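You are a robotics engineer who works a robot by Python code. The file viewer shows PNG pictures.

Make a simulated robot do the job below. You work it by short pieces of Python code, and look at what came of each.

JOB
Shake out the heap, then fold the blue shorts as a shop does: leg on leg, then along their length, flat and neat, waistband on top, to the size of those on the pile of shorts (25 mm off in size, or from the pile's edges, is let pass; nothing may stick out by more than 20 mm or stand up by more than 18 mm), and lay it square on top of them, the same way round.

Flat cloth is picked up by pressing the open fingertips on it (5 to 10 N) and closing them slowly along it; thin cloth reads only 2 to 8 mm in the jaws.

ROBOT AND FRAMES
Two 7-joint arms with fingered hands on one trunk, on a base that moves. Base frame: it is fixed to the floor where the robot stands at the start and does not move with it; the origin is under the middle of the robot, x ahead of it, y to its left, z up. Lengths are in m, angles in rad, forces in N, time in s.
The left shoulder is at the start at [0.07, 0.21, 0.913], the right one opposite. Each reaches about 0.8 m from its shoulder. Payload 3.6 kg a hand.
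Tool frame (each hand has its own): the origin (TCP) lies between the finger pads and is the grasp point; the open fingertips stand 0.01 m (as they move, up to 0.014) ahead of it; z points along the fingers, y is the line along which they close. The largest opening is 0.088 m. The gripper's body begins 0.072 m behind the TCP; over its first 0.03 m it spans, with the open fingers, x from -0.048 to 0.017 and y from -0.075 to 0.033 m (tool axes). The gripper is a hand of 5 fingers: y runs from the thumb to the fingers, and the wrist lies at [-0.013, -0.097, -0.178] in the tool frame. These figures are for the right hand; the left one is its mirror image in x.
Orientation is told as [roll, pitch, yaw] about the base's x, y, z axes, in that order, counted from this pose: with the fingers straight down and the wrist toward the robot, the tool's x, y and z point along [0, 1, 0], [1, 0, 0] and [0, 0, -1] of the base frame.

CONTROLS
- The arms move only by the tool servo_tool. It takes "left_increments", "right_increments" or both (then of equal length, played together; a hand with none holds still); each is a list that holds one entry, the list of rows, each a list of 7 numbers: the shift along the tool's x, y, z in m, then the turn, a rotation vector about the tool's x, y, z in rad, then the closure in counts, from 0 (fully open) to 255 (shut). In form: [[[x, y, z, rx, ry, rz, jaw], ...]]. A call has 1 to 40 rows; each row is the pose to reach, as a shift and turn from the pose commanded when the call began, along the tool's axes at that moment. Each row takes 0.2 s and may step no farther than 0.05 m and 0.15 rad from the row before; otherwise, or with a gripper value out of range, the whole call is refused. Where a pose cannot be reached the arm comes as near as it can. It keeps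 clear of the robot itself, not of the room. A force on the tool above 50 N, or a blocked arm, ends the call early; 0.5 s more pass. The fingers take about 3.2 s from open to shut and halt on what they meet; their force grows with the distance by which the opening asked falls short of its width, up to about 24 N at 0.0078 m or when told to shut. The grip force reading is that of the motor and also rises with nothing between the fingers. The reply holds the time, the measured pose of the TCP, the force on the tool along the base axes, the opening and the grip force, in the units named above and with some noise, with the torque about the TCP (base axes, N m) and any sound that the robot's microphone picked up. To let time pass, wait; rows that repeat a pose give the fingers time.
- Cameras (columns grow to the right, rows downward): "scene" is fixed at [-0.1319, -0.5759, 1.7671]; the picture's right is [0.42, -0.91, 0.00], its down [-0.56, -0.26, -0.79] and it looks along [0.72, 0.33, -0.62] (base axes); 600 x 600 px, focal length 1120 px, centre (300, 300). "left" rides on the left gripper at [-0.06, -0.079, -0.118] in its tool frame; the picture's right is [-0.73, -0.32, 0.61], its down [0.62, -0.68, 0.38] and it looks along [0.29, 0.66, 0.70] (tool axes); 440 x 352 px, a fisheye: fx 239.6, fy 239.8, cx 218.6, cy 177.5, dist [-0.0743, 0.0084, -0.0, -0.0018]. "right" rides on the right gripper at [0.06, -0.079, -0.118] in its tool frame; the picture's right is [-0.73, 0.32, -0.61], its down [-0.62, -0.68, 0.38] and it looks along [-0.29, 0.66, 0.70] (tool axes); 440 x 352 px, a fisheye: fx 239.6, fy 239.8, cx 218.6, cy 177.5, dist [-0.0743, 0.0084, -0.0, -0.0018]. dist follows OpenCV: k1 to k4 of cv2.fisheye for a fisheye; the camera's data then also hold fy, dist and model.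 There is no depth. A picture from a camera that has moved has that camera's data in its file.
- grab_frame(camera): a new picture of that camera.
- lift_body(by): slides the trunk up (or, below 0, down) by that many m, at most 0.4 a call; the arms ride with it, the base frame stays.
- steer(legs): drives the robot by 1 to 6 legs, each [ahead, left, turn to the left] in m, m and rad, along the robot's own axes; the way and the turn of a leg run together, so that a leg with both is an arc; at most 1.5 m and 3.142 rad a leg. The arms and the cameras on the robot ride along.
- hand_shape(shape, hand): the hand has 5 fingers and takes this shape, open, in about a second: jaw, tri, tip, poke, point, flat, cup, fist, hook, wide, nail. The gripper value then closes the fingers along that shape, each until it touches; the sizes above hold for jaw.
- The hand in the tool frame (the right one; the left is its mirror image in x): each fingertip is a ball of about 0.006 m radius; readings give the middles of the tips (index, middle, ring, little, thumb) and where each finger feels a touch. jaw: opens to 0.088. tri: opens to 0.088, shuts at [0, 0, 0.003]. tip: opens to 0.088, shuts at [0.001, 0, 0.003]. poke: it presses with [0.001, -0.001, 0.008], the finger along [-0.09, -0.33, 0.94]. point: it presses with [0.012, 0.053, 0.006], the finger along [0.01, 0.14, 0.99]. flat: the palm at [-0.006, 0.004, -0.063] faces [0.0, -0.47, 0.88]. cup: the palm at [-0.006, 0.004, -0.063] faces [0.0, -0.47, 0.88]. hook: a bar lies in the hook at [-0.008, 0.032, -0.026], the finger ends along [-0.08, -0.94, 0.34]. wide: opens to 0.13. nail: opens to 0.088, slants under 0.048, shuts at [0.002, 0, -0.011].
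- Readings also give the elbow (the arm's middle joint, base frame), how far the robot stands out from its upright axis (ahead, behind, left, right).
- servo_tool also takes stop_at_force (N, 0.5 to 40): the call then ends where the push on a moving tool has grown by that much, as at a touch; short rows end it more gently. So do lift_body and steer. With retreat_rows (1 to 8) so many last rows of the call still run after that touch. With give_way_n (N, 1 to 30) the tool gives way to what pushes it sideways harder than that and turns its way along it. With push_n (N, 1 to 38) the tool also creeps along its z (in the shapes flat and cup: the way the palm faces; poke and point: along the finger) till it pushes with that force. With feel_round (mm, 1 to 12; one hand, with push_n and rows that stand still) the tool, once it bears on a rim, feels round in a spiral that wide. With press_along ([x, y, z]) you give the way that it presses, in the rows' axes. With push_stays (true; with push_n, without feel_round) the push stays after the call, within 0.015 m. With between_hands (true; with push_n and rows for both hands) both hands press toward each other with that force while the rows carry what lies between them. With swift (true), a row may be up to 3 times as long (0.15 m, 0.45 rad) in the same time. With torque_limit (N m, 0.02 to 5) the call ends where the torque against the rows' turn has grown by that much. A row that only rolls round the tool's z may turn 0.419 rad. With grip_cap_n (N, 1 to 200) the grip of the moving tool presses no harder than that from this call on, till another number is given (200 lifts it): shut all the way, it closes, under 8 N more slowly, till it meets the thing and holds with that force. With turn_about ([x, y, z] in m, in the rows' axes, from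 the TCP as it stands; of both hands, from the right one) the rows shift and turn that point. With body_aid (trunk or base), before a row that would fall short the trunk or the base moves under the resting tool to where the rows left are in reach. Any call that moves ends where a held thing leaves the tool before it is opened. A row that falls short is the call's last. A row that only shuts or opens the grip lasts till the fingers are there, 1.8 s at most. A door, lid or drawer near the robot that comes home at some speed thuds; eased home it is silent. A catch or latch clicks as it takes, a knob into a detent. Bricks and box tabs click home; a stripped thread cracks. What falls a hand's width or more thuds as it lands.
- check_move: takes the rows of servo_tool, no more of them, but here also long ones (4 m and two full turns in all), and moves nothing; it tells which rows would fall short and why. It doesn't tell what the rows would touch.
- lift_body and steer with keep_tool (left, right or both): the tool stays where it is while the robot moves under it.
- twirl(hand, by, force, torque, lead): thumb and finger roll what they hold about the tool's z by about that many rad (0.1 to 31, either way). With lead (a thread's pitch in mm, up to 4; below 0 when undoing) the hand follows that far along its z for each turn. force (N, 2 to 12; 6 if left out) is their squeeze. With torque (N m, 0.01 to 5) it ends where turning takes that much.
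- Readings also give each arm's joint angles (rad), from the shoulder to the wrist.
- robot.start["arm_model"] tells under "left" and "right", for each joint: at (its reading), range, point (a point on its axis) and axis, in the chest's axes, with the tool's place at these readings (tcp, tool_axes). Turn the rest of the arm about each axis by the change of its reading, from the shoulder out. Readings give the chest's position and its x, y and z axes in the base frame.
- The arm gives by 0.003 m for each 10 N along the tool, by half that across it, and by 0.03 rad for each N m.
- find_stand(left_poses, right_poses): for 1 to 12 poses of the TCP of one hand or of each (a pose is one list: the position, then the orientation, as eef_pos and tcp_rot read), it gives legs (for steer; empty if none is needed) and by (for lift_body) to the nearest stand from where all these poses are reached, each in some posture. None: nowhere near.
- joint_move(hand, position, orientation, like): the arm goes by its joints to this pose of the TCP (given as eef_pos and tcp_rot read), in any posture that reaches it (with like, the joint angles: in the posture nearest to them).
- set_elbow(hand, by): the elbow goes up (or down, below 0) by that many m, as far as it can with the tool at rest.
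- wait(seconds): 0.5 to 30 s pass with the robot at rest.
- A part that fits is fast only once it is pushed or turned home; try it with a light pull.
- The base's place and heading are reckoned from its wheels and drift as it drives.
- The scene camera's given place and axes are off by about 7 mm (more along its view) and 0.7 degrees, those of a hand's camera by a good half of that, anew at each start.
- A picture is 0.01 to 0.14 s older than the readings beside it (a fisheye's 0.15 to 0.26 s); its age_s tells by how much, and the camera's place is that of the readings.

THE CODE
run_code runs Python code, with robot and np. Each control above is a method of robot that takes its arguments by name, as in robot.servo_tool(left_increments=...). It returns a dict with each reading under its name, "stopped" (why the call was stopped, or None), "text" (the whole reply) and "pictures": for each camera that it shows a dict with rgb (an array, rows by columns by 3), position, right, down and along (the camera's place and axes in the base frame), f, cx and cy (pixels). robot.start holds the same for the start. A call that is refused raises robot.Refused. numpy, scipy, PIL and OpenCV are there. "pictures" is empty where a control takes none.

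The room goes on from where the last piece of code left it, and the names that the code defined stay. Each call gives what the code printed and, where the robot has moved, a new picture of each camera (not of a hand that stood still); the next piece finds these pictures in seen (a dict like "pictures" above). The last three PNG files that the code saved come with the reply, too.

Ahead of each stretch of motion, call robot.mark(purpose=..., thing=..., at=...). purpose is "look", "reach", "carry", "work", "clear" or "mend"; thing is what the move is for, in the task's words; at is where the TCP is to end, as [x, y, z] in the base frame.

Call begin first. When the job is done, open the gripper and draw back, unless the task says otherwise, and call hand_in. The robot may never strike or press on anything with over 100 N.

Request:
begin()

```text
The code runs in /workdir/runs/start0.
time: 0.0
left_eef_pos: [0.5685, -0.0046, 1.1063]
left_tcp_rot: [0.002, 0.0, 0.0]
left_wrist_force: [0.0, 0.0, 0.0]
left_torque: [0.0, 0.0, 0.0]
left_opening: 0.0877
left_grip_force: 0.1
left_shape: jaw
left_fingertips: [[-0.0049, 0.0491, 0.0033], [0.009, 0.0493, 0.0039], [0.0228, 0.0499, -0.0001], [0.0357, 0.0479, -0.0154], [0.001, -0.0505, 0.0006]]
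left_joint angles: [2.557, -0.096, -2.278, 0.705, -0.784, 1.408, -2.534]
left_elbow: [0.253, 0.159, 1.156]
right_eef_pos: [0.4064, -0.3808, 1.0111]
right_tcp_rot: [0.0, 0.0, 0.0]
right_wrist_force: [0.0, 0.0, 0.0]
right_torque: [0.0, 0.0, 0.0]
right_opening: 0.0877
right_grip_force: 0.1
right_shape: jaw
right_fingertips: [[0.0045, 0.0493, 0.0021], [-0.0091, 0.0496, 0.0031], [-0.0232, 0.0505, -0.0008], [-0.0366, 0.0478, -0.0155], [-0.0003, -0.05, 0.0014]]
right_joint angles: [0.312, 2.142, 0.199, 1.847, 2.056, -1.269, 0.354]
right_elbow: [0.045, -0.465, 1.084]
trunk travel left (down, up): [-0.449, 0.491]
robot x, y, heading: [0.0027, -0.0011, 0.0]
stands out: [0.63, 0.27, 0.27, 0.54]
chest position: [0.0018, -0.0015, 0.913]
chest axes: [[1.0, 0.0, -0.002], [0.0, 1.0, 0.0016], [0.002, -0.0016, 1.0]]
at 0 s; pictures: scene, right, left
```

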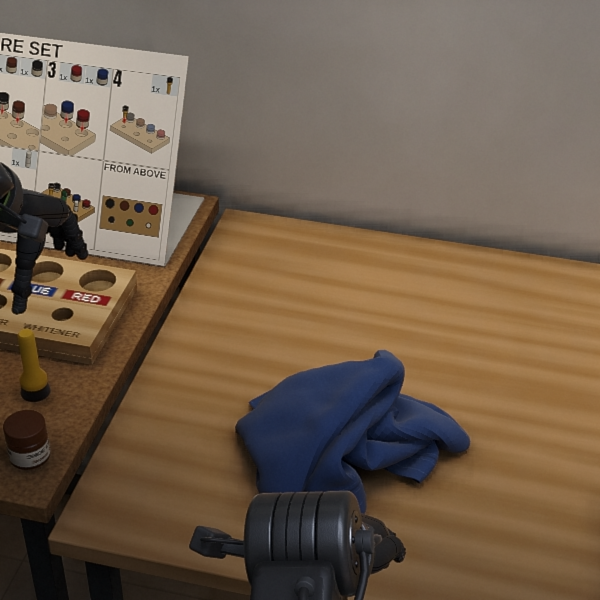

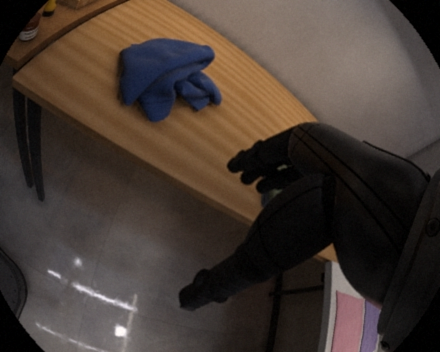

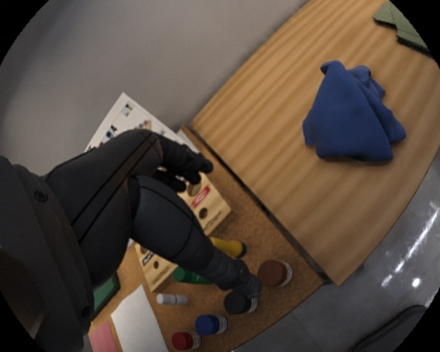

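```python
import cv2, json
from PIL import Image
s=robot.start
print(s.keys())
print(s['text'])
for k,p in s['pictures'].items():
    print(k,{a:(b if a!='rgb' else b.shape) for a,b in p.items()})
print(s['arm_model'])
for k in ['scene','left','right']:
    im=Image.fromarray(s['pictures'][k]['rgb']); im.resize((im.width*(2 if k=='scene' else 3),im.height*(2 if k=='scene' else 3)),Image.LANCZOS).save(f'{k}0.png')
```

```text
dict_keys(['stopped', 'text', 'time', 'left_eef_pos', 'left_tcp_rot', 'left_wrist_force', 'left_torque', 'left_opening', 'left_grip_force', 'left_shape', 'left_fingertips', 'left_joint angles', 'left_elbow', 'right_eef_pos', 'right_tcp_rot', 'right_wrist_force', 'right_torque', 'right_opening', 'right_grip_force', 'right_shape', 'right_fingertips', 'right_joint angles', 'right_elbow', 'trunk travel left (down, up)', 'robot x, y, heading', 'stands out', 'chest position', 'chest axes', 'pictures', 'arm_model'])
time: 0.0
left_eef_pos: [0.5685, -0.0046, 1.1063]
left_tcp_rot: [0.002, 0.0, 0.0]
left_wrist_force: [0.0, 0.0, 0.0]
left_torque: [0.0, 0.0, 0.0]
left_opening: 0.0877
left_grip_force: 0.1
left_shape: jaw
left_fingertips: [[-0.0049, 0.0491, 0.0033], [0.009, 0.0493, 0.0039], [0.0228, 0.0499, -0.0001], [0.0357, 0.0479, -0.0154], [0.001, -0.0505, 0.0006]]
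left_joint angles: [2.557, -0.096, -2.278, 0.705, -0.784, 1.408, -2.534]
left_elbow: [0.253, 0.159, 1.156]
right_eef_pos: [0.4064, -0.3808, 1.0111]
right_tcp_rot: [0.0, 0.0, 0.0]
right_wrist_force: [0.0, 0.0, 0.0]
right_torque: [0.0, 0.0, 0.0]
right_opening: 0.0877
right_grip_force: 0.1
right_shape: jaw
right_fingertips: [[0.0045, 0.0493, 0.0021], [-0.0091, 0.0496, 0.0031], [-0.0232, 0.0505, -0.0008], [-0.0366, 0.0478, -0.0155], [-0.0003, -0.05, 0.0014]]
right_joint angles: [0.312, 2.142, 0.199, 1.847, 2.056, -1.269, 0.354]
right_elbow: [0.045, -0.465, 1.084]
trunk travel left (down, up): [-0.449, 0.491]
robot x, y, heading: [0.0027, -0.0011, 0.0]
stands out: [0.63, 0.27, 0.27, 0.54]
chest position: [0.0018, -0.0015, 0.913]
chest axes: [[1.0, 0.0, -0.002], [0.0, 1.0, 0.0016], [0.002, -0.0016, 1.0]]
scene {'position': array([-0.1319, -0.5759,  1.7671]), 'right': array([ 0.4156, -0.9096,  0.    ]), 'down': array([-0.5609, -0.2563, -0.7872]), 'along': array([ 0.716 ,  0.3271, -0.6167]), 'f': 1119.6, 'cx': 300.0, 'cy': 300.0, 'age_s': 0.033, 'rgb': (600, 600, 3)}
right {'position': array([ 0.3277, -0.3207,  1.1297]), 'right': array([ 0.3226, -0.7264,  0.6069]), 'down': array([-0.6806, -0.6236, -0.3847]), 'along': array([ 0.6578, -0.2888, -0.6956]), 'f': 239.6, 'cx': 218.6, 'cy': 177.5, 'fy': 239.8, 'dist': array([-0.0743,  0.0084, -0.    , -0.0018]), 'model': 'fisheye', 'age_s': 0.197, 'rgb': (352, 440, 3)}
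left {'position': array([ 0.4885, -0.0647,  1.2246]), 'right': array([-0.3228, -0.725 , -0.6084]), 'down': array([-0.6804,  0.6246, -0.3833]), 'along': array([ 0.6579,  0.2903, -0.6949]), 'f': 239.6, 'cx': 218.6, 'cy': 177.5, 'fy': 239.8, 'dist': array([-0.0743,  0.0084, -0.    , -0.0018]), 'model': 'fisheye', 'age_s': 0.256, 'rgb': (352, 440, 3)}
{'left': {'at': [2.55621, -0.09547, -2.27713, 0.70546, -0.784, 1.40831, -2.53387], 'range': [[-1.15192, 2.96706], [-0.40143, 2.56563], [-2.56563, 2.56563], [0.03491, 2.51327], [-2.86234, 2.86234], [-1.41372, 1.41372], [-3.00197, 3.00197]], 'point': [[0.0682, 0.1438, 0.0001], [0.0682, 0.2117, -0.0001], [0.1186, 0.2031, 0.0764], [0.251, 0.1608, 0.2427], [0.3194, 0.1234, 0.3014], [0.4665, 0.0119, 0.3732], [0.4998, 0.0118, 0.3294]], 'axis': [[0.0, -1.0, 0.0016], [-0.8346, 0.0009, 0.5508], [-0.5483, 0.0941, -0.831], [0.669, 0.6455, -0.3684], [-0.7428, 0.5631, -0.3623], [0.4551, 0.8214, 0.3437], [-0.6048, 0.0018, 0.7964]], 'slides': [False, False, False, False, False, False, False], 'tcp': [0.5641, -0.0011, 0.1957], 'tool_axes': [[0.0005, 1.0, -0.0019], [1.0, -0.0005, 0.0037], [0.0037, -0.002, -1.0]]}, 'right': {'at': [0.31294, 2.14117, 0.19827, 1.84603, 2.05652, -1.26868, 0.35343], 'range': [[-1.15192, 2.96706], [-0.40143, 2.56563], [-2.56563, 2.56563], [0.03491, 2.51327], [-2.86234, 2.86234], [-1.41372, 1.41372], [-3.00197, 3.00197]], 'point': [[0.0682, -0.1409, 0.0005], [0.0682, -0.2088, 0.0006], [0.0528, -0.2862, 0.048], [0.0425, -0.4637, 0.172], [0.128, -0.4555, 0.2183], [0.3049, -0.3898, 0.2785], [0.3382, -0.3899, 0.2347]], 'axis': [[0.0, -1.0, 0.0016], [-0.9508, -0.0005, -0.3097], [-0.1672, -0.8409, 0.5148], [-0.4429, 0.5305, 0.7228], [0.8931, 0.3316, 0.3039], [0.2761, -0.9376, 0.2115], [0.6047, -0.0016, -0.7965]], 'slides': [False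, False, False, False, False, False, False], 'tcp': [0.4024, -0.3776, 0.101], 'tool_axes': [[-0.0004, 1.0, -0.0023], [1.0, 0.0004, 0.0036], [0.0036, -0.0023, -1.0]]}}
at 0 s; pictures: scene0.png, left0.png, right0.png
```

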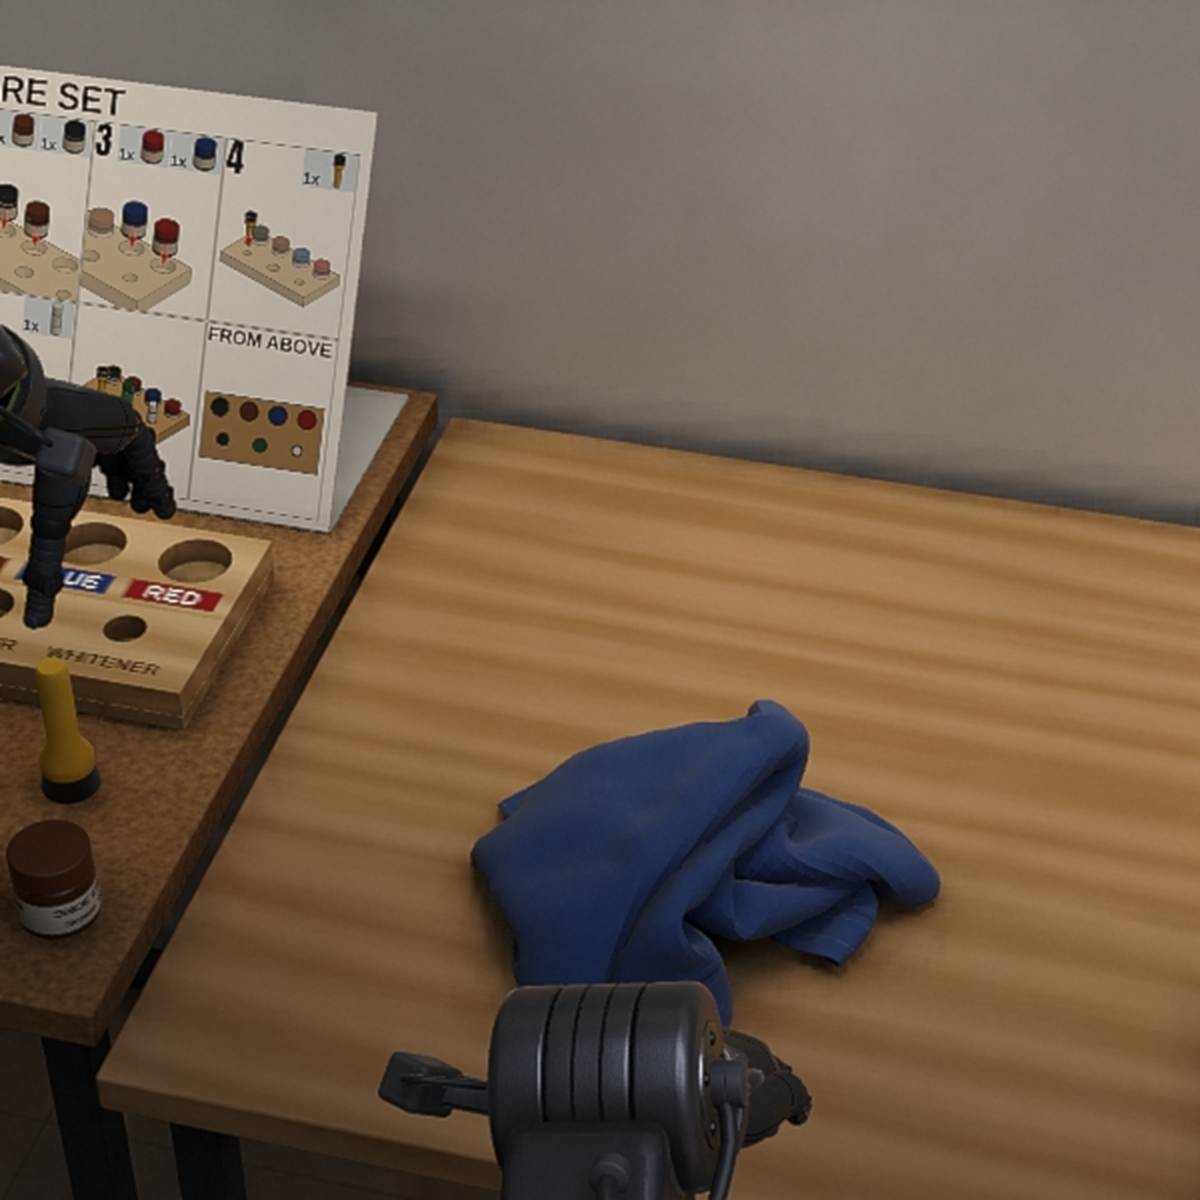

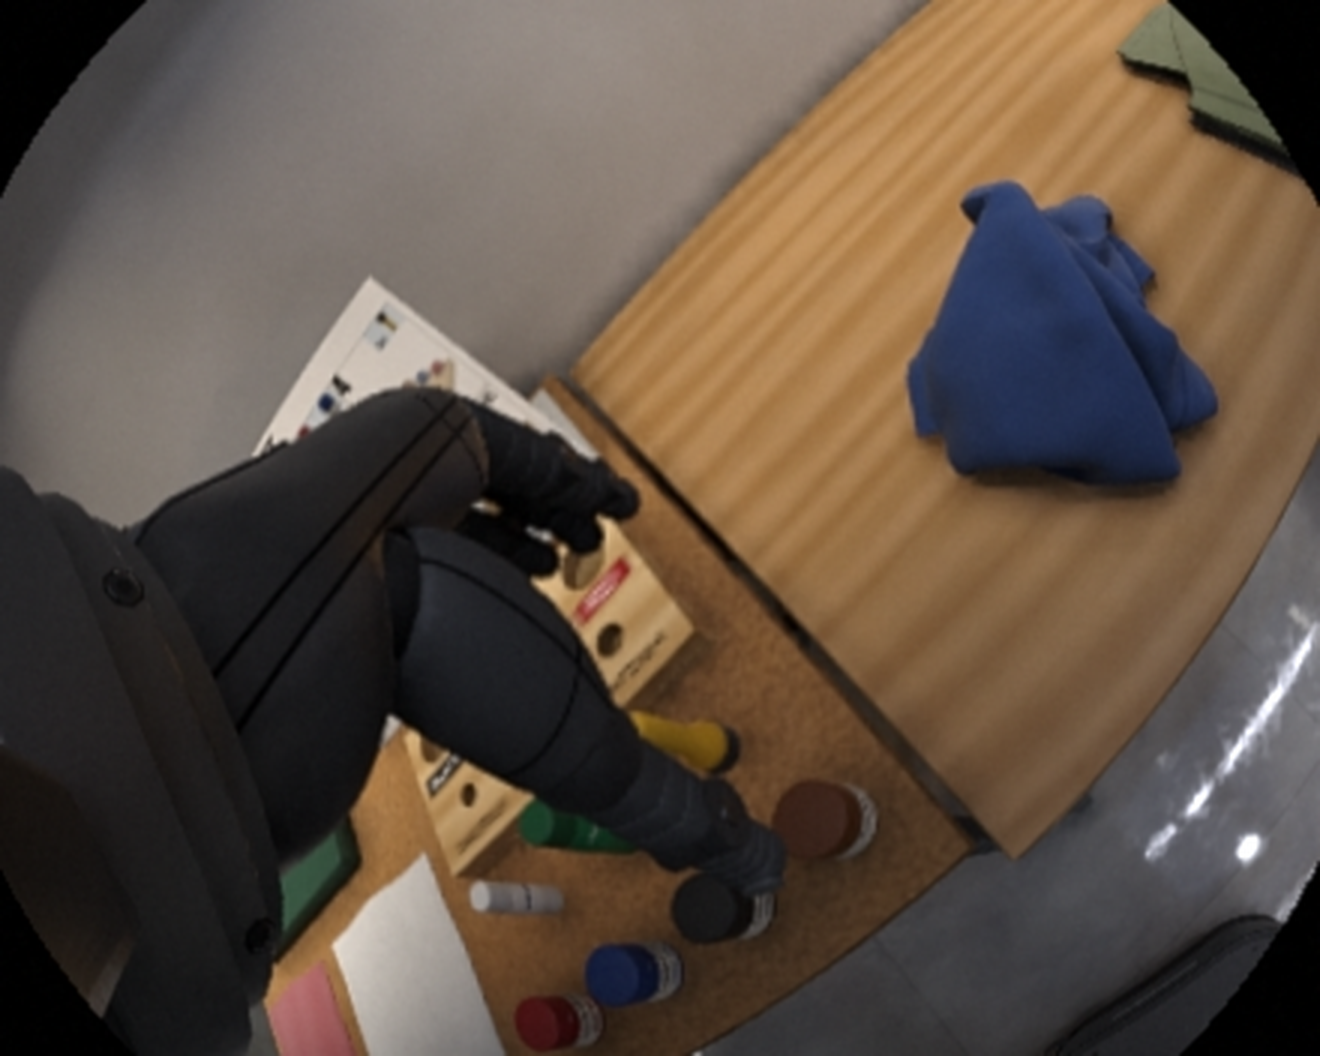

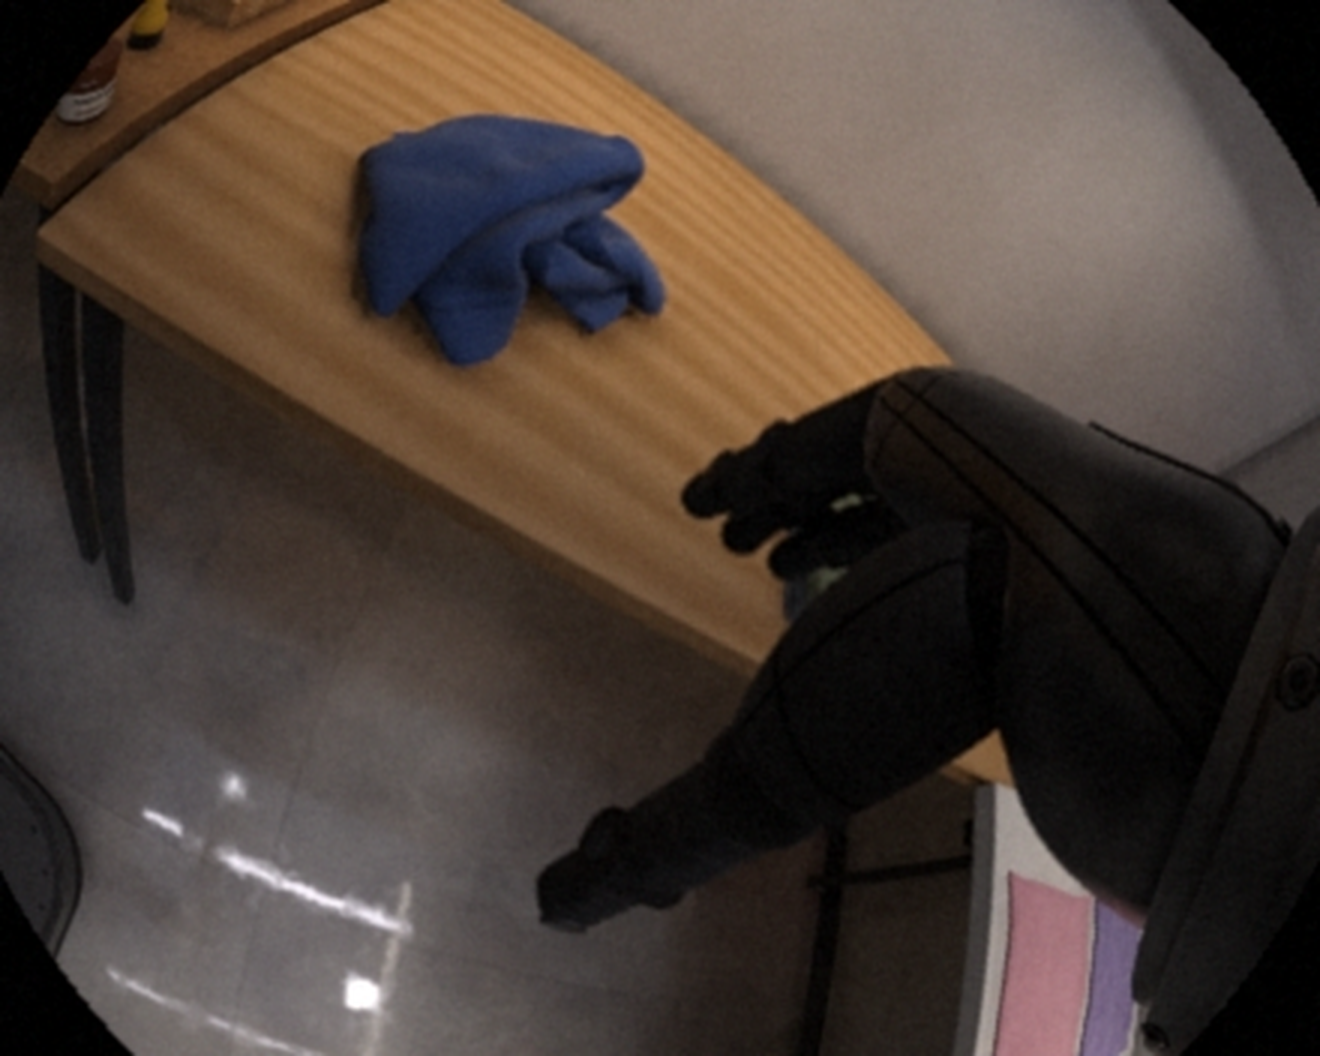

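```python
from scipy.spatial.transform import Rotation as Rot
def ray(p,u,v):
    x=(u-p['cx'])/p['f']; y=(v-p['cy'])/p.get('fy',p['f'])
    if p.get('model')=='fisheye':
        td=np.hypot(x,y); k=p['dist']; t=td
        for _ in range(20):
            f=t*(1+k[0]*t**2+k[1]*t**4+k[2]*t**6+k[3]*t**8)-td
            df=1+3*k[0]*t**2+5*k[1]*t**4+7*k[2]*t**6+9*k[3]*t**8
            t-=f/df
        c=np.array([np.sin(t)*x/max(td,1e-9),np.sin(t)*y/max(td,1e-9),np.cos(t)])
    else:
        c=np.array([x,y,1.]); c/=np.linalg.norm(c)
    d=c[0]*np.array(p['right'])+c[1]*np.array(p['down'])+c[2]*np.array(p['along'])
    return np.array(p['position']),d/np.linalg.norm(d)
def proj(p,P):
    P=np.asarray(P,float); d=P-np.array(p['position'])
    x=d@np.array(p['right']); y=d@np.array(p['down']); z=d@np.array(p['along'])
    if p.get('model')=='fisheye':
        r=np.hypot(x,y); t=np.arctan2(r,z); k=p['dist']
        td=t*(1+k[0]*t**2+k[1]*t**4+k[2]*t**6+k[3]*t**8)
        td=np.where(t>1.35,10,td)
        return np.stack([p['cx']+p['f']*td*x/np.maximum(r,1e-9),p['cy']+p['fy']*td*y/np.maximum(r,1e-9)],-1)
    return np.stack([p['cx']+p['f']*x/z,p['cy']+p['f']*y/z],-1)
def onz(p,u,v,z):
    o,d=ray(p,u,v); return o+d*(z-o[2])/d[2]
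def tri(obs):
    A=np.zeros((3,3));b=np.zeros(3);R=[ray(*o) for o in obs]
    for o,d in R:
        M=np.eye(3)-np.outer(d,d);A+=M;b+=M@o
    P=np.linalg.solve(A,b)
    return P.round(4),[round(float(np.linalg.norm(np.cross(P-o,d))),4) for o,d in R]
def ortho(p,z,xr=(0.3,1.25),yr=(-1.3,0.2),ppm=800,grid=0.1,gain=1.0,name=None):
    xs=xr[1]-np.arange(int((xr[1]-xr[0])*ppm))/ppm; ys=yr[1]-np.arange(int((yr[1]-yr[0])*ppm))/ppm
    X,Y=np.meshgrid(xs,ys,indexing='ij'); uv=proj(p,np.stack([X,Y,np.full_like(X,z)],-1)).astype(np.float32)
    im=cv2.remap(p['rgb'],uv[...,0],uv[...,1],cv2.INTER_CUBIC)
    im=np.clip(im.astype(float)*gain,0,255).astype(np.uint8).copy()
    if grid:
        ov=im.copy()
        for x in np.arange(np.ceil(xr[0]/grid)*grid,xr[1],grid):
            r=int(round((xr[1]-x)*ppm)); cv2.line(ov,(0,r),(im.shape[1],r),(255,255,255),1); cv2.putText(im,f'{x:.2f}',(2,r-2),0,0.45,(255,255,0),1); cv2.putText(ov,f'{x:.2f}',(2,r-2),0,0.45,(255,255,0),1)
        for y in np.arange(np.ceil(yr[0]/grid)*grid,yr[1],grid):
            c=int(round((yr[1]-y)*ppm)); cv2.line(ov,(c,0),(c,im.shape[0]),(255,255,255),1); cv2.putText(im,f'{y:.2f}',(c+2,12),0,0.45,(255,255,0),1); cv2.putText(ov,f'{y:.2f}',(c+2,12),0,0.45,(255,255,0),1)
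        im=cv2.addWeighted(im,0.75,ov,0.25,0)
    if name: Image.fromarray(im).save(name)
    return im
P0=s['pictures']
print(tri([(P0['scene'],50,540),(P0['left'],1018/3,857/3),(P0['right'],39/3,235/3)]))
print(tri([(P0['scene'],226,209),(P0['left'],570/3,374/3)]))
print(tri([(P0['scene'],420,482),(P0['left'],1155/3,273/3),(P0['right'],590/3,333/3)]))
z=tri([(P0['scene'],50,540),(P0['left'],1018/3,857/3),(P0['right'],39/3,235/3)])[0][2]
for k in P0: ortho(P0[k],z,name=f'o_{k}.png')
```

```text
(array([0.506 , 0.0096, 0.7789]), [0.0131, 0.0126, 0.0019])
(array([1.0901, 0.1033, 0.8473]), [0.0002, 0.0002])
(array([ 0.7454, -0.3366,  0.8035]), [0.0098, 0.0083, 0.0047])
at 0 s; pictures: o_scene.png, o_right.png, o_left.png
```

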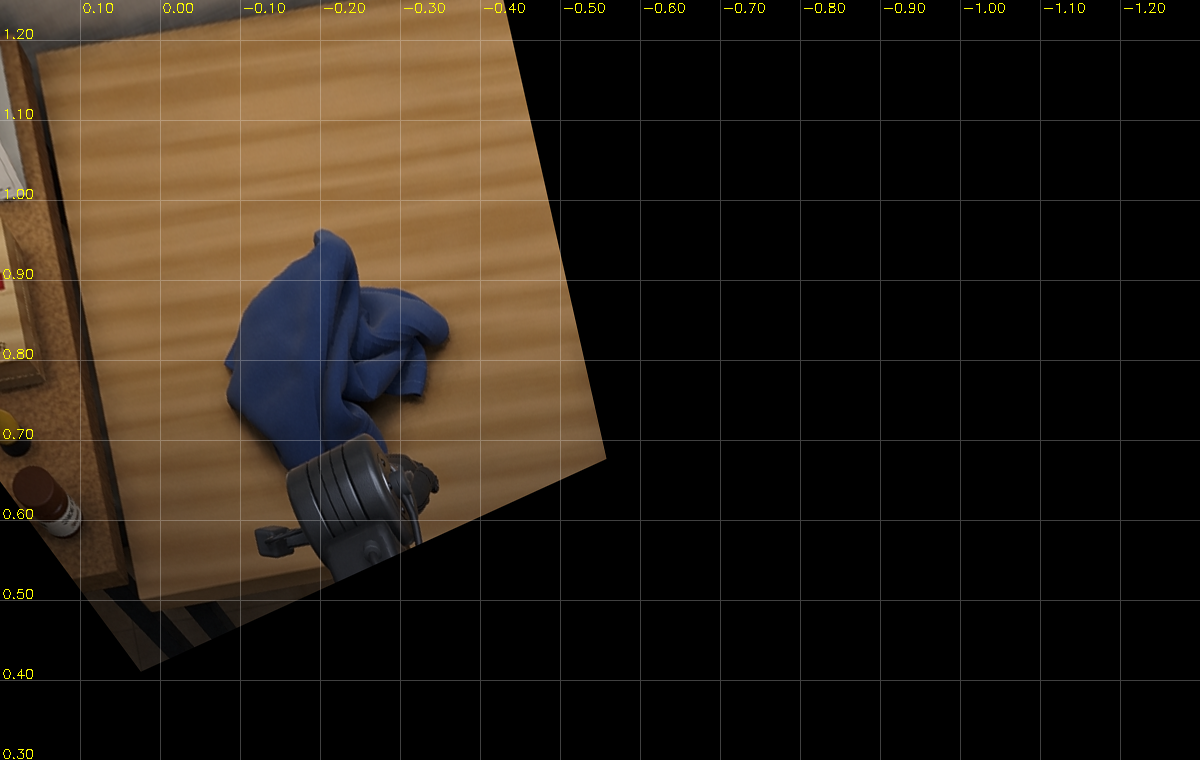

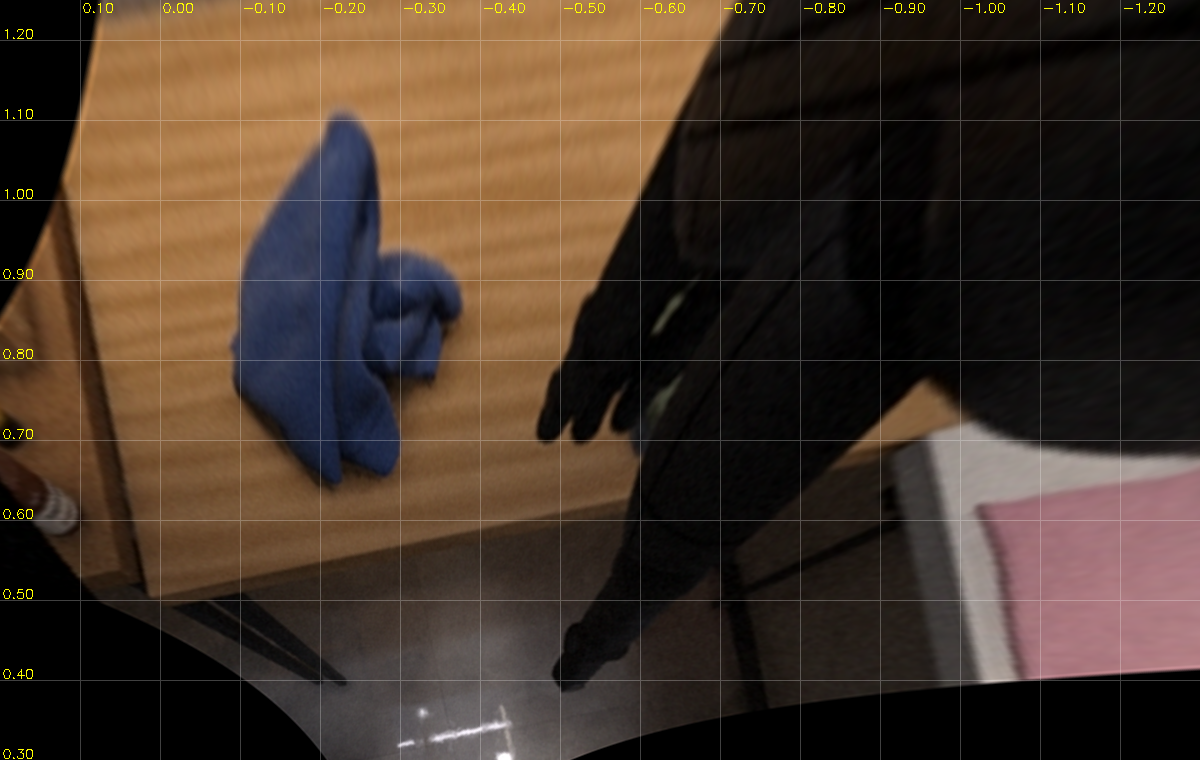

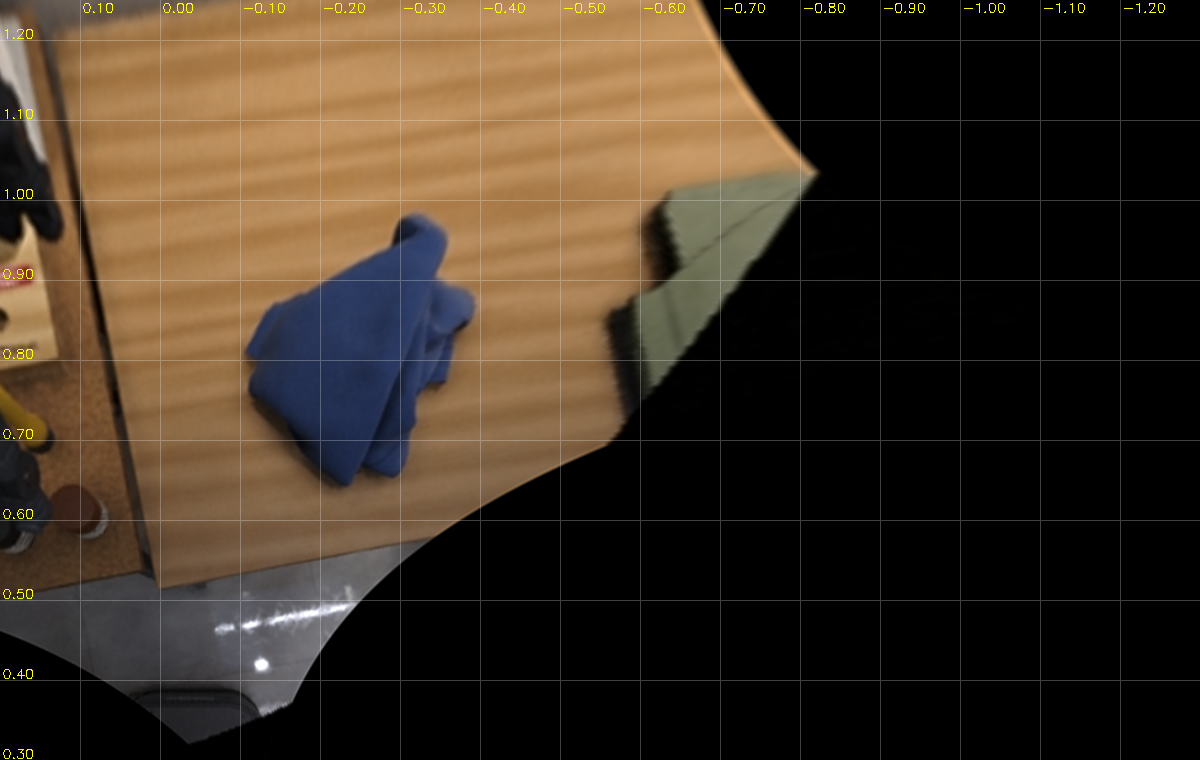

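```python
def grab(cam,n=4):
    ims=[]
    for i in range(n):
        r=robot.grab_frame(camera=cam); p=dict(r['pictures'][cam]); ims.append(p['rgb'].astype(float))
    p['rgb']=np.mean(ims,0).round().astype(np.uint8); p['t']=r.get('time'); return p
def crop(p,box,sc,name,gain=1.0,gamma=1.0):
    a=p['rgb'][box[1]:box[3],box[0]:box[2]].astype(float)/255
    a=np.clip((a*gain)**gamma,0,1)
    a=cv2.resize((a*255).astype(np.uint8),None,fx=sc,fy=sc,interpolation=cv2.INTER_CUBIC)
    Image.fromarray(a).save(name)
S=grab('scene',6); print(S['t'])
crop(S,(220,330,490,520),5,'a.png',gain=2.0)
L=grab('left',4); crop(L,(285,0,440,180),6,'b.png',gain=1.8)
R=grab('right',4); crop(R,(105,25,235,135),8,'c.png',gain=2.0)
print(R['t'])
```

```text
None
None
at 0 s; pictures: a.png, b.png, c.png
```

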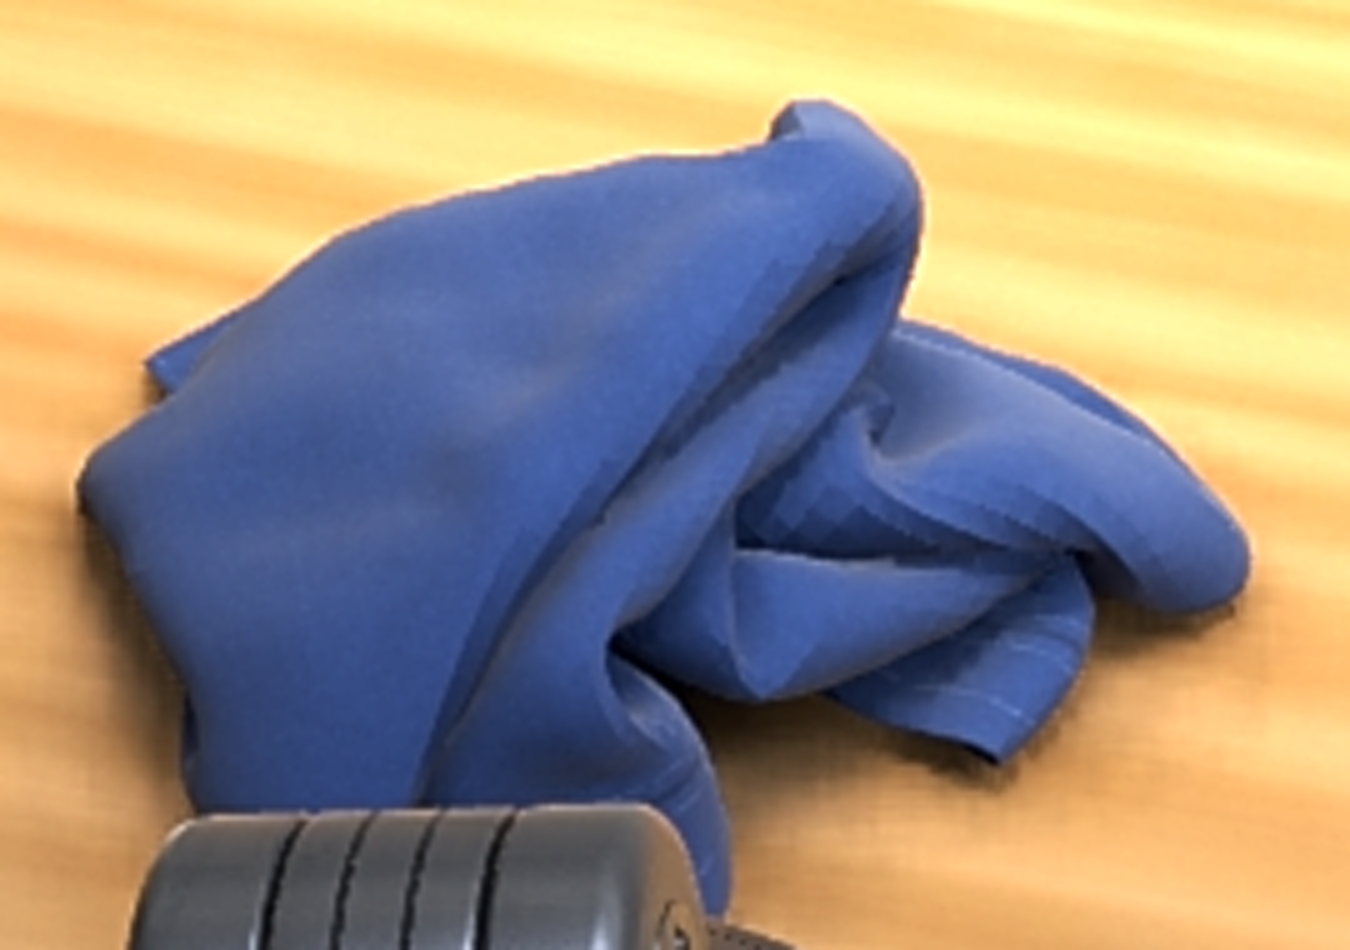

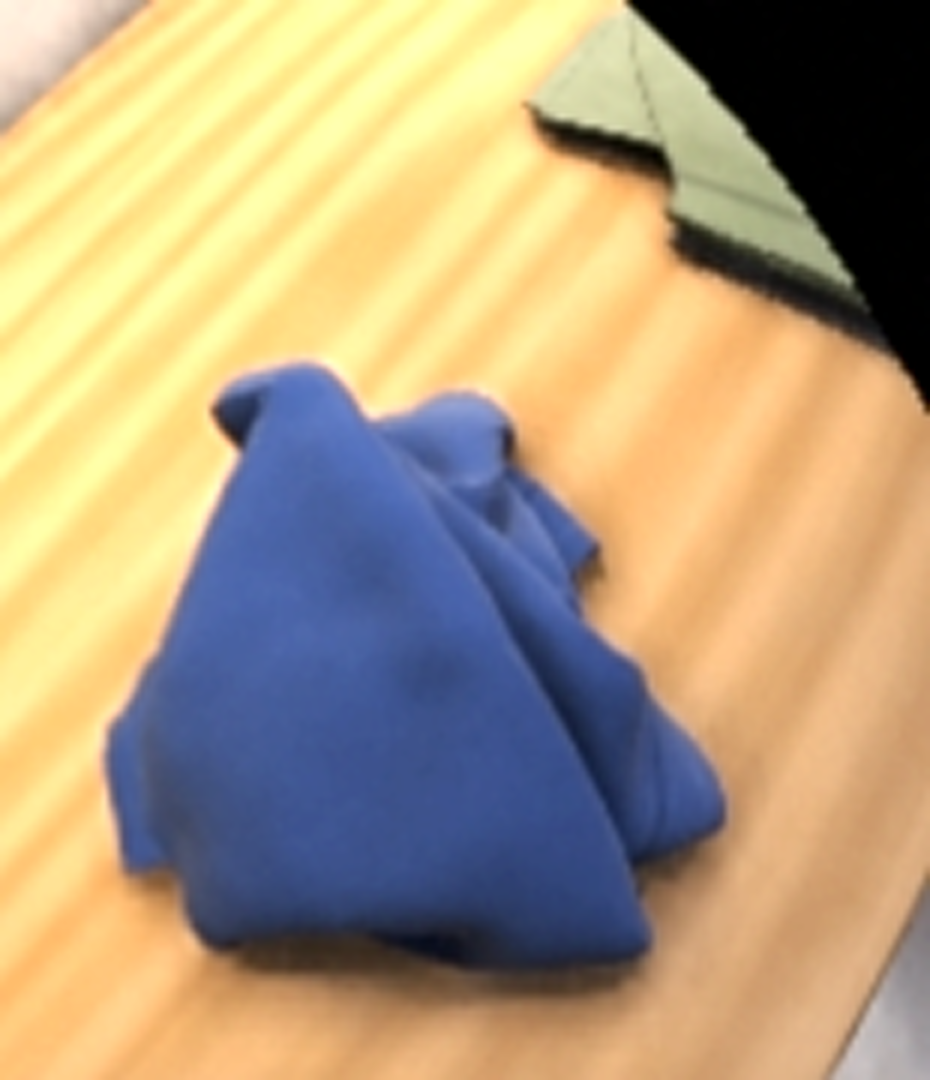

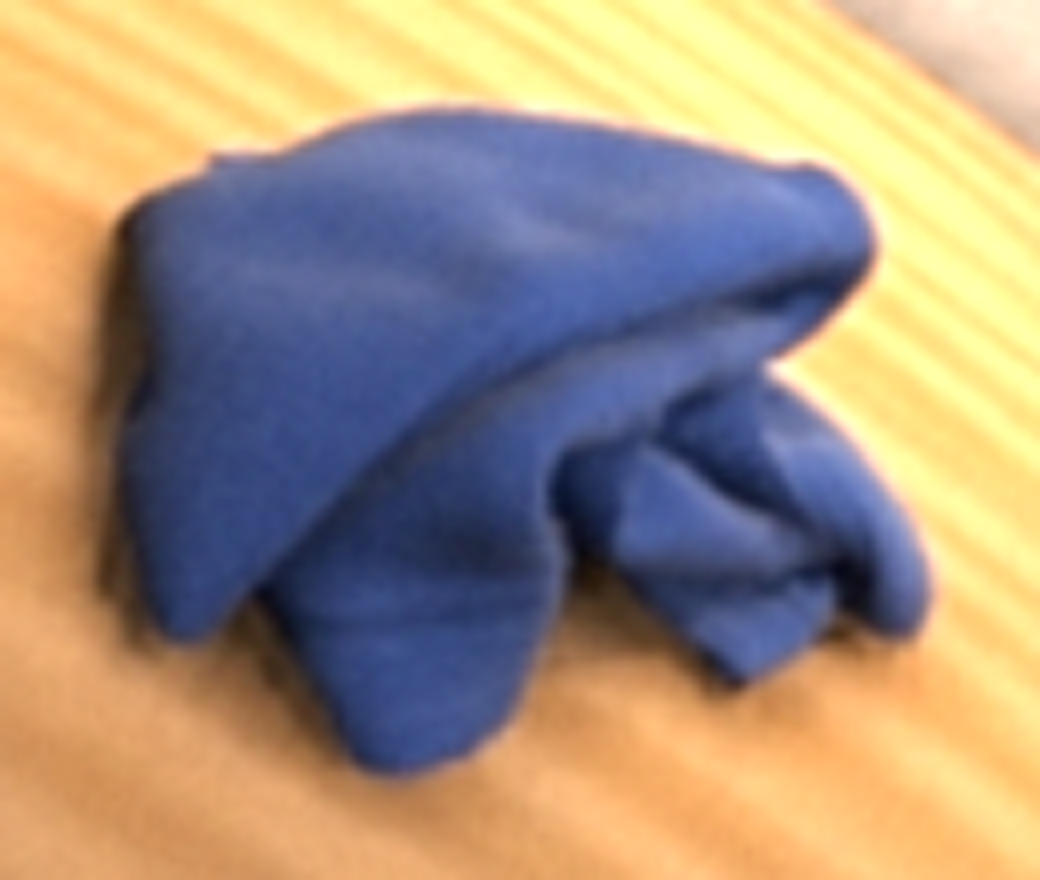

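```python
from scipy.optimize import least_squares
AM=robot.start['arm_model']
R0=np.array([[0,1,0],[1,0,0],[0,0,-1.]]).T
def rpy2R(r): return Rot.from_euler('xyz',r).as_matrix()@R0
def R2rpy(R): return Rot.from_matrix(R@R0.T).as_euler('xyz')
def fk(h,q):
    m=AM[h]; R=np.eye(3); t=np.zeros(3); pts=[]
    for i in range(7):
        a=np.array(m['axis'][i]); a=a/np.linalg.norm(a); p=np.array(m['point'][i])
        pts.append(R@p+t)
        Ri=Rot.from_rotvec(a*(q[i]-m['at'][i])).as_matrix()
        t=t+R@(p-Ri@p); R=R@Ri
    return R@np.array(m['tcp'])+t, R@np.array(m['tool_axes']).T, np.array(pts)
def ik(h,p,R,q0=None):
    m=AM[h]; lo,hi=np.array(m['range']).T; lo=lo+0.03; hi=hi-0.03
    q0=np.clip(np.array(m['at']) if q0 is None else q0,lo+1e-3,hi-1e-3)
    def f(q):
        P,RR,_=fk(h,q); return np.r_[P-p,0.2*Rot.from_matrix(RR@R.T).as_rotvec(),0.0005*(q-q0)]
    r=least_squares(f,q0,bounds=(lo,hi),max_nfev=60)
    return r.x,np.linalg.norm(r.fun[:6])
pts=fk('right',AM['right']['at'])[2]
print(np.linalg.norm(pts[3]-pts[1]),np.linalg.norm(pts[5]-pts[3]),np.linalg.norm(pts[6]-pts[5]))
# table edges
def enh(p,box,sc,name):
    crop(p,box,sc,name,gain=1.5)
for z in (0.78,0.79,0.80,0.81):
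    print(z,'NL',onz(P0['scene'],50,540,z)[:2].round(3),onz(P0['left'],1018/3,857/3,z)[:2].round(3),onz(P0['right'],39/3,235/3,z)[:2].round(3),
      'FL',onz(P0['scene'],226,209,z)[:2].round(3),onz(P0['left'],570/3,374/3,z)[:2].round(3), 'edge',onz(P0['right'],752/3,662/3,z)[:2].round(3),onz(P0['scene'],600,263,z)[:2].round(3))
q0=np.array([0.5,0.4,0.0,1.3,0,0,0])
for dz in (0.15,0.25,0.35):
    out=[]
    for x in (0.3,0.4,0.5,0.6,0.65,0.7,0.75,0.8):
        q,e=ik('right',np.array([x,-0.2,-dz]),R0,q0); out.append(round(e,3))
    print(dz,out, q.round(2))
print(robot.find_stand(left_poses=[[0.75,-0.1,0.8,0,0,0.19],[0.95,-0.1,0.8,0,0,0.19],[0.6,-0.1,0.8,0,0,0.19]],right_poses=[[0.8,-0.5,0.8,0,0,0.19],[1.0,-0.45,0.8,0,0,0.19],[0.65,-0.5,0.8,0,0,0.19]]))
```

```text
0.3082409122747985 0.2926725473972577 0.05502126861496382
0.78 NL [0.5   0.021] [ 0.513 -0.001] [0.504 0.006] FL [1.179 0.153] [1.198 0.133] edge [ 0.623 -0.578] [ 1.282 -0.422]
0.79 NL [0.494 0.015] [ 0.513 -0.002] [ 0.499 -0.003] FL [1.166 0.145] [1.182 0.129] edge [ 0.614 -0.571] [ 1.267 -0.424]
0.8 NL [0.487 0.009] [ 0.512 -0.004] [ 0.494 -0.012] FL [1.153 0.138] [1.166 0.125] edge [ 0.606 -0.563] [ 1.253 -0.426]
0.81 NL [0.481 0.003] [ 0.512 -0.005] [ 0.489 -0.022] FL [1.139 0.131] [1.15 0.12] edge [ 0.598 -0.556] [ 1.239 -0.427]
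0.15 [np.float64(0.078), np.float64(0.009), np.float64(0.0), np.float64(0.0), np.float64(0.0), np.float64(0.0), np.float64(0.0), np.float64(0.026)] [ 1.53  0.07 -0.76  0.19  0.71 -0.94  0.09]
0.25 [np.float64(0.077), np.float64(0.002), np.float64(0.0), np.float64(0.0), np.float64(0.0), np.float64(0.0), np.float64(0.0), np.float64(0.03)] [ 1.36  0.06 -0.67  0.19  0.61 -0.78  0.09]
0.35 [np.float64(0.029), np.float64(0.0), np.float64(0.0), np.float64(0.0), np.float64(0.0), np.float64(0.0), np.float64(0.007), np.float64(0.047)] [ 1.21  0.07 -0.83  0.19  0.7  -0.58  0.15]
{'stopped': None, 'text': 'legs: [[0.45, -0.375, 0.0]]\nby: 0.3', 'legs': [[0.45, -0.375, 0.0]], 'by': 0.3, 'pictures': {}}
at 0 s; pictures: scene
```

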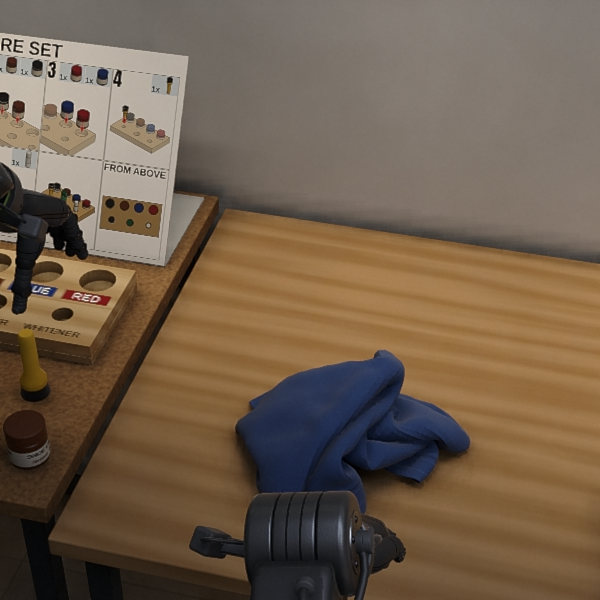

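```python
TH=0.19; O=np.array([0.503,0.003,0]); RT=Rot.from_euler('z',TH).as_matrix(); ZT=0.79
def T2B(p): return O+RT@np.array(p,float)
def B2T(p): return RT.T@(np.array(p,float)-O)
st=robot.start
def leg_to(x,y,th):
    cx,cy,ch=st['robot x, y, heading']; t=th-ch
    d=Rot.from_euler('z',-ch).as_matrix()[:2,:2]@np.array([x-cx,y-cy])
    M=np.eye(2) if abs(t)<1e-6 else np.array([[np.sin(t)/t,-(1-np.cos(t))/t],[(1-np.cos(t))/t,np.sin(t)/t]])
    a=np.linalg.solve(M,d); return [float(a[0]),float(a[1]),float(t)]
g=T2B([-0.30,-0.35,0]); leg=leg_to(g[0],g[1],TH); print(g,leg)
robot.mark(purpose='reach',thing='heap of blue shorts',at=[0.745,-0.337,0.80])
st=robot.steer(legs=[leg]); print(st['text'])
```

```text
[ 0.27449934 -0.39735915  0.        ] [0.23333656797565316, -0.4208872908775758, 0.19]
time: 3.2
left_eef_pos: [0.837, -0.3003, 1.1061]
left_tcp_rot: [0.004, 0.002, 0.194]
left_wrist_force: [0.1, -0.1, 0.1]
left_torque: [0.03, 0.02, 0.0]
left_opening: 0.0877
left_grip_force: 0.0
left_shape: jaw
left_fingertips: [[-0.0049, 0.0491, 0.0033], [0.009, 0.0493, 0.0039], [0.0228, 0.0499, -0.0001], [0.0357, 0.0479, -0.0154], [0.001, -0.0505, 0.0006]]
left_joint angles: [2.555, -0.096, -2.278, 0.703, -0.784, 1.41, -2.536]
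left_elbow: [0.496, -0.2, 1.155]
right_eef_pos: [0.7505, -0.7009, 1.0109]
right_tcp_rot: [0.002, 0.002, 0.194]
right_wrist_force: [-0.2, 0.6, 0.5]
right_torque: [-0.08, 0.03, -0.04]
right_opening: 0.0877
right_grip_force: 0.0
right_shape: jaw
right_fingertips: [[0.0045, 0.0493, 0.0021], [-0.0091, 0.0496, 0.0031], [-0.0232, 0.0505, -0.0008], [-0.0366, 0.0478, -0.0155], [-0.0003, -0.05, 0.0014]]
right_joint angles: [0.311, 2.142, 0.199, 1.845, 2.058, -1.271, 0.353]
right_elbow: [0.412, -0.853, 1.084]
trunk travel left (down, up): [-0.449, 0.491]
robot x, y, heading: [0.2722, -0.4049, 0.19]
stands out: [0.63, 0.27, 0.27, 0.54]
chest position: [0.2803, -0.4064, 0.913]
chest axes: [[0.9813, 0.1925, -0.0022], [-0.1925, 0.9813, 0.002], [0.0026, -0.0016, 1.0]]
at 3 s; pictures: scene, right, left
```

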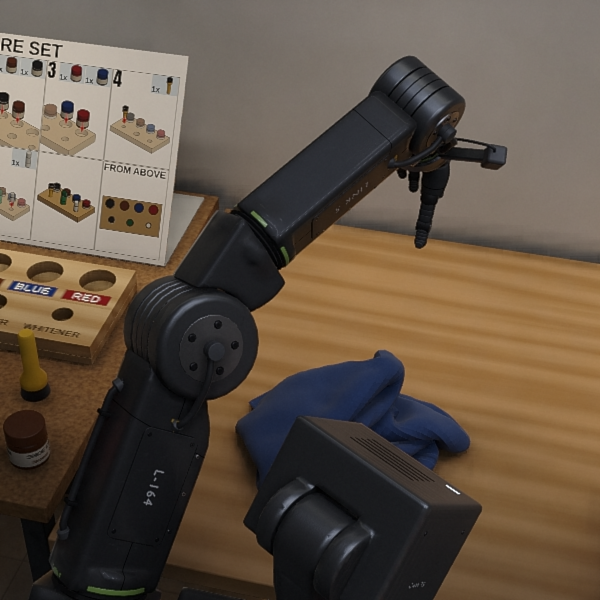

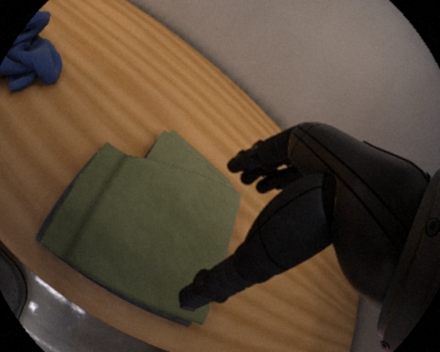

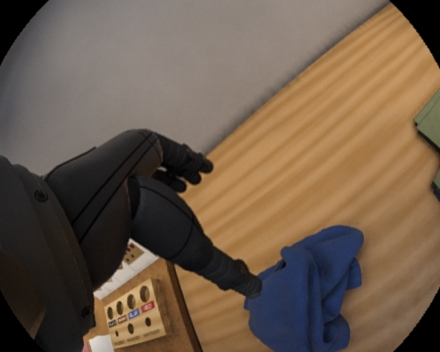

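```python
def orthoT(p,z,ur=(-0.05,0.7),vr=(-1.1,0.05),ppm=1000,grid=0.05,gain=1.0,name=None,gamma=1.0,pts=None):
    us=ur[1]-np.arange(int((ur[1]-ur[0])*ppm))/ppm; vs=vr[1]-np.arange(int((vr[1]-vr[0])*ppm))/ppm
    U,V=np.meshgrid(us,vs,indexing='ij'); P=np.stack([U,V,np.full_like(U,z)],-1)@RT.T+O
    uv=proj(p,P).astype(np.float32)
    im=cv2.remap(p['rgb'],uv[...,0],uv[...,1],cv2.INTER_CUBIC)
    im=(np.clip(im.astype(float)*gain/255,0,1)**gamma*255).astype(np.uint8).copy()
    if grid:
        ov=im.copy()
        for x in np.arange(np.ceil(ur[0]/grid)*grid,ur[1],grid):
            r=int(round((ur[1]-x)*ppm)); cv2.line(ov,(0,r),(im.shape[1],r),(255,255,255),1)
        for y in np.arange(np.ceil(vr[0]/grid)*grid,vr[1],grid):
            c=int(round((vr[1]-y)*ppm)); cv2.line(ov,(c,0),(c,im.shape[0]),(255,255,255),1)
        im=cv2.addWeighted(im,0.82,ov,0.18,0)
        for x in np.arange(np.ceil(ur[0]/grid)*grid,ur[1],grid):
            r=int(round((ur[1]-x)*ppm)); cv2.putText(im,f'{x:.2f}',(2,r+4),0,0.42,(255,255,0),1)
        for y in np.arange(np.ceil(vr[0]/grid)*grid,vr[1],grid):
            c=int(round((vr[1]-y)*ppm)); cv2.putText(im,f'{y:.2f}',(c-20,12),0,0.42,(255,255,0),1)
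    if pts is not None:
        pp=np.array([[(vr[1]-q[1])*ppm,(ur[1]-q[0])*ppm] for q in pts]).round().astype(np.int32)
        cv2.polylines(im,[pp],True,(255,0,0),1)
    if name: Image.fromarray(im).save(name)
    return im
R1=grab('right',8); L1=grab('left',8); S1=grab('scene',2)
crop(R1,(20,110,270,340),5,'a.png',gain=2.2)
orthoT(R1,0.815,ur=(-0.05,0.5),vr=(-1.1,-0.45),ppm=1600,gain=2.0,name='b.png')
crop(L1,(230,70,440,352),4,'c.png',gain=1.8)
```

```text
at 3 s; pictures: a.png, b.png, c.png
```

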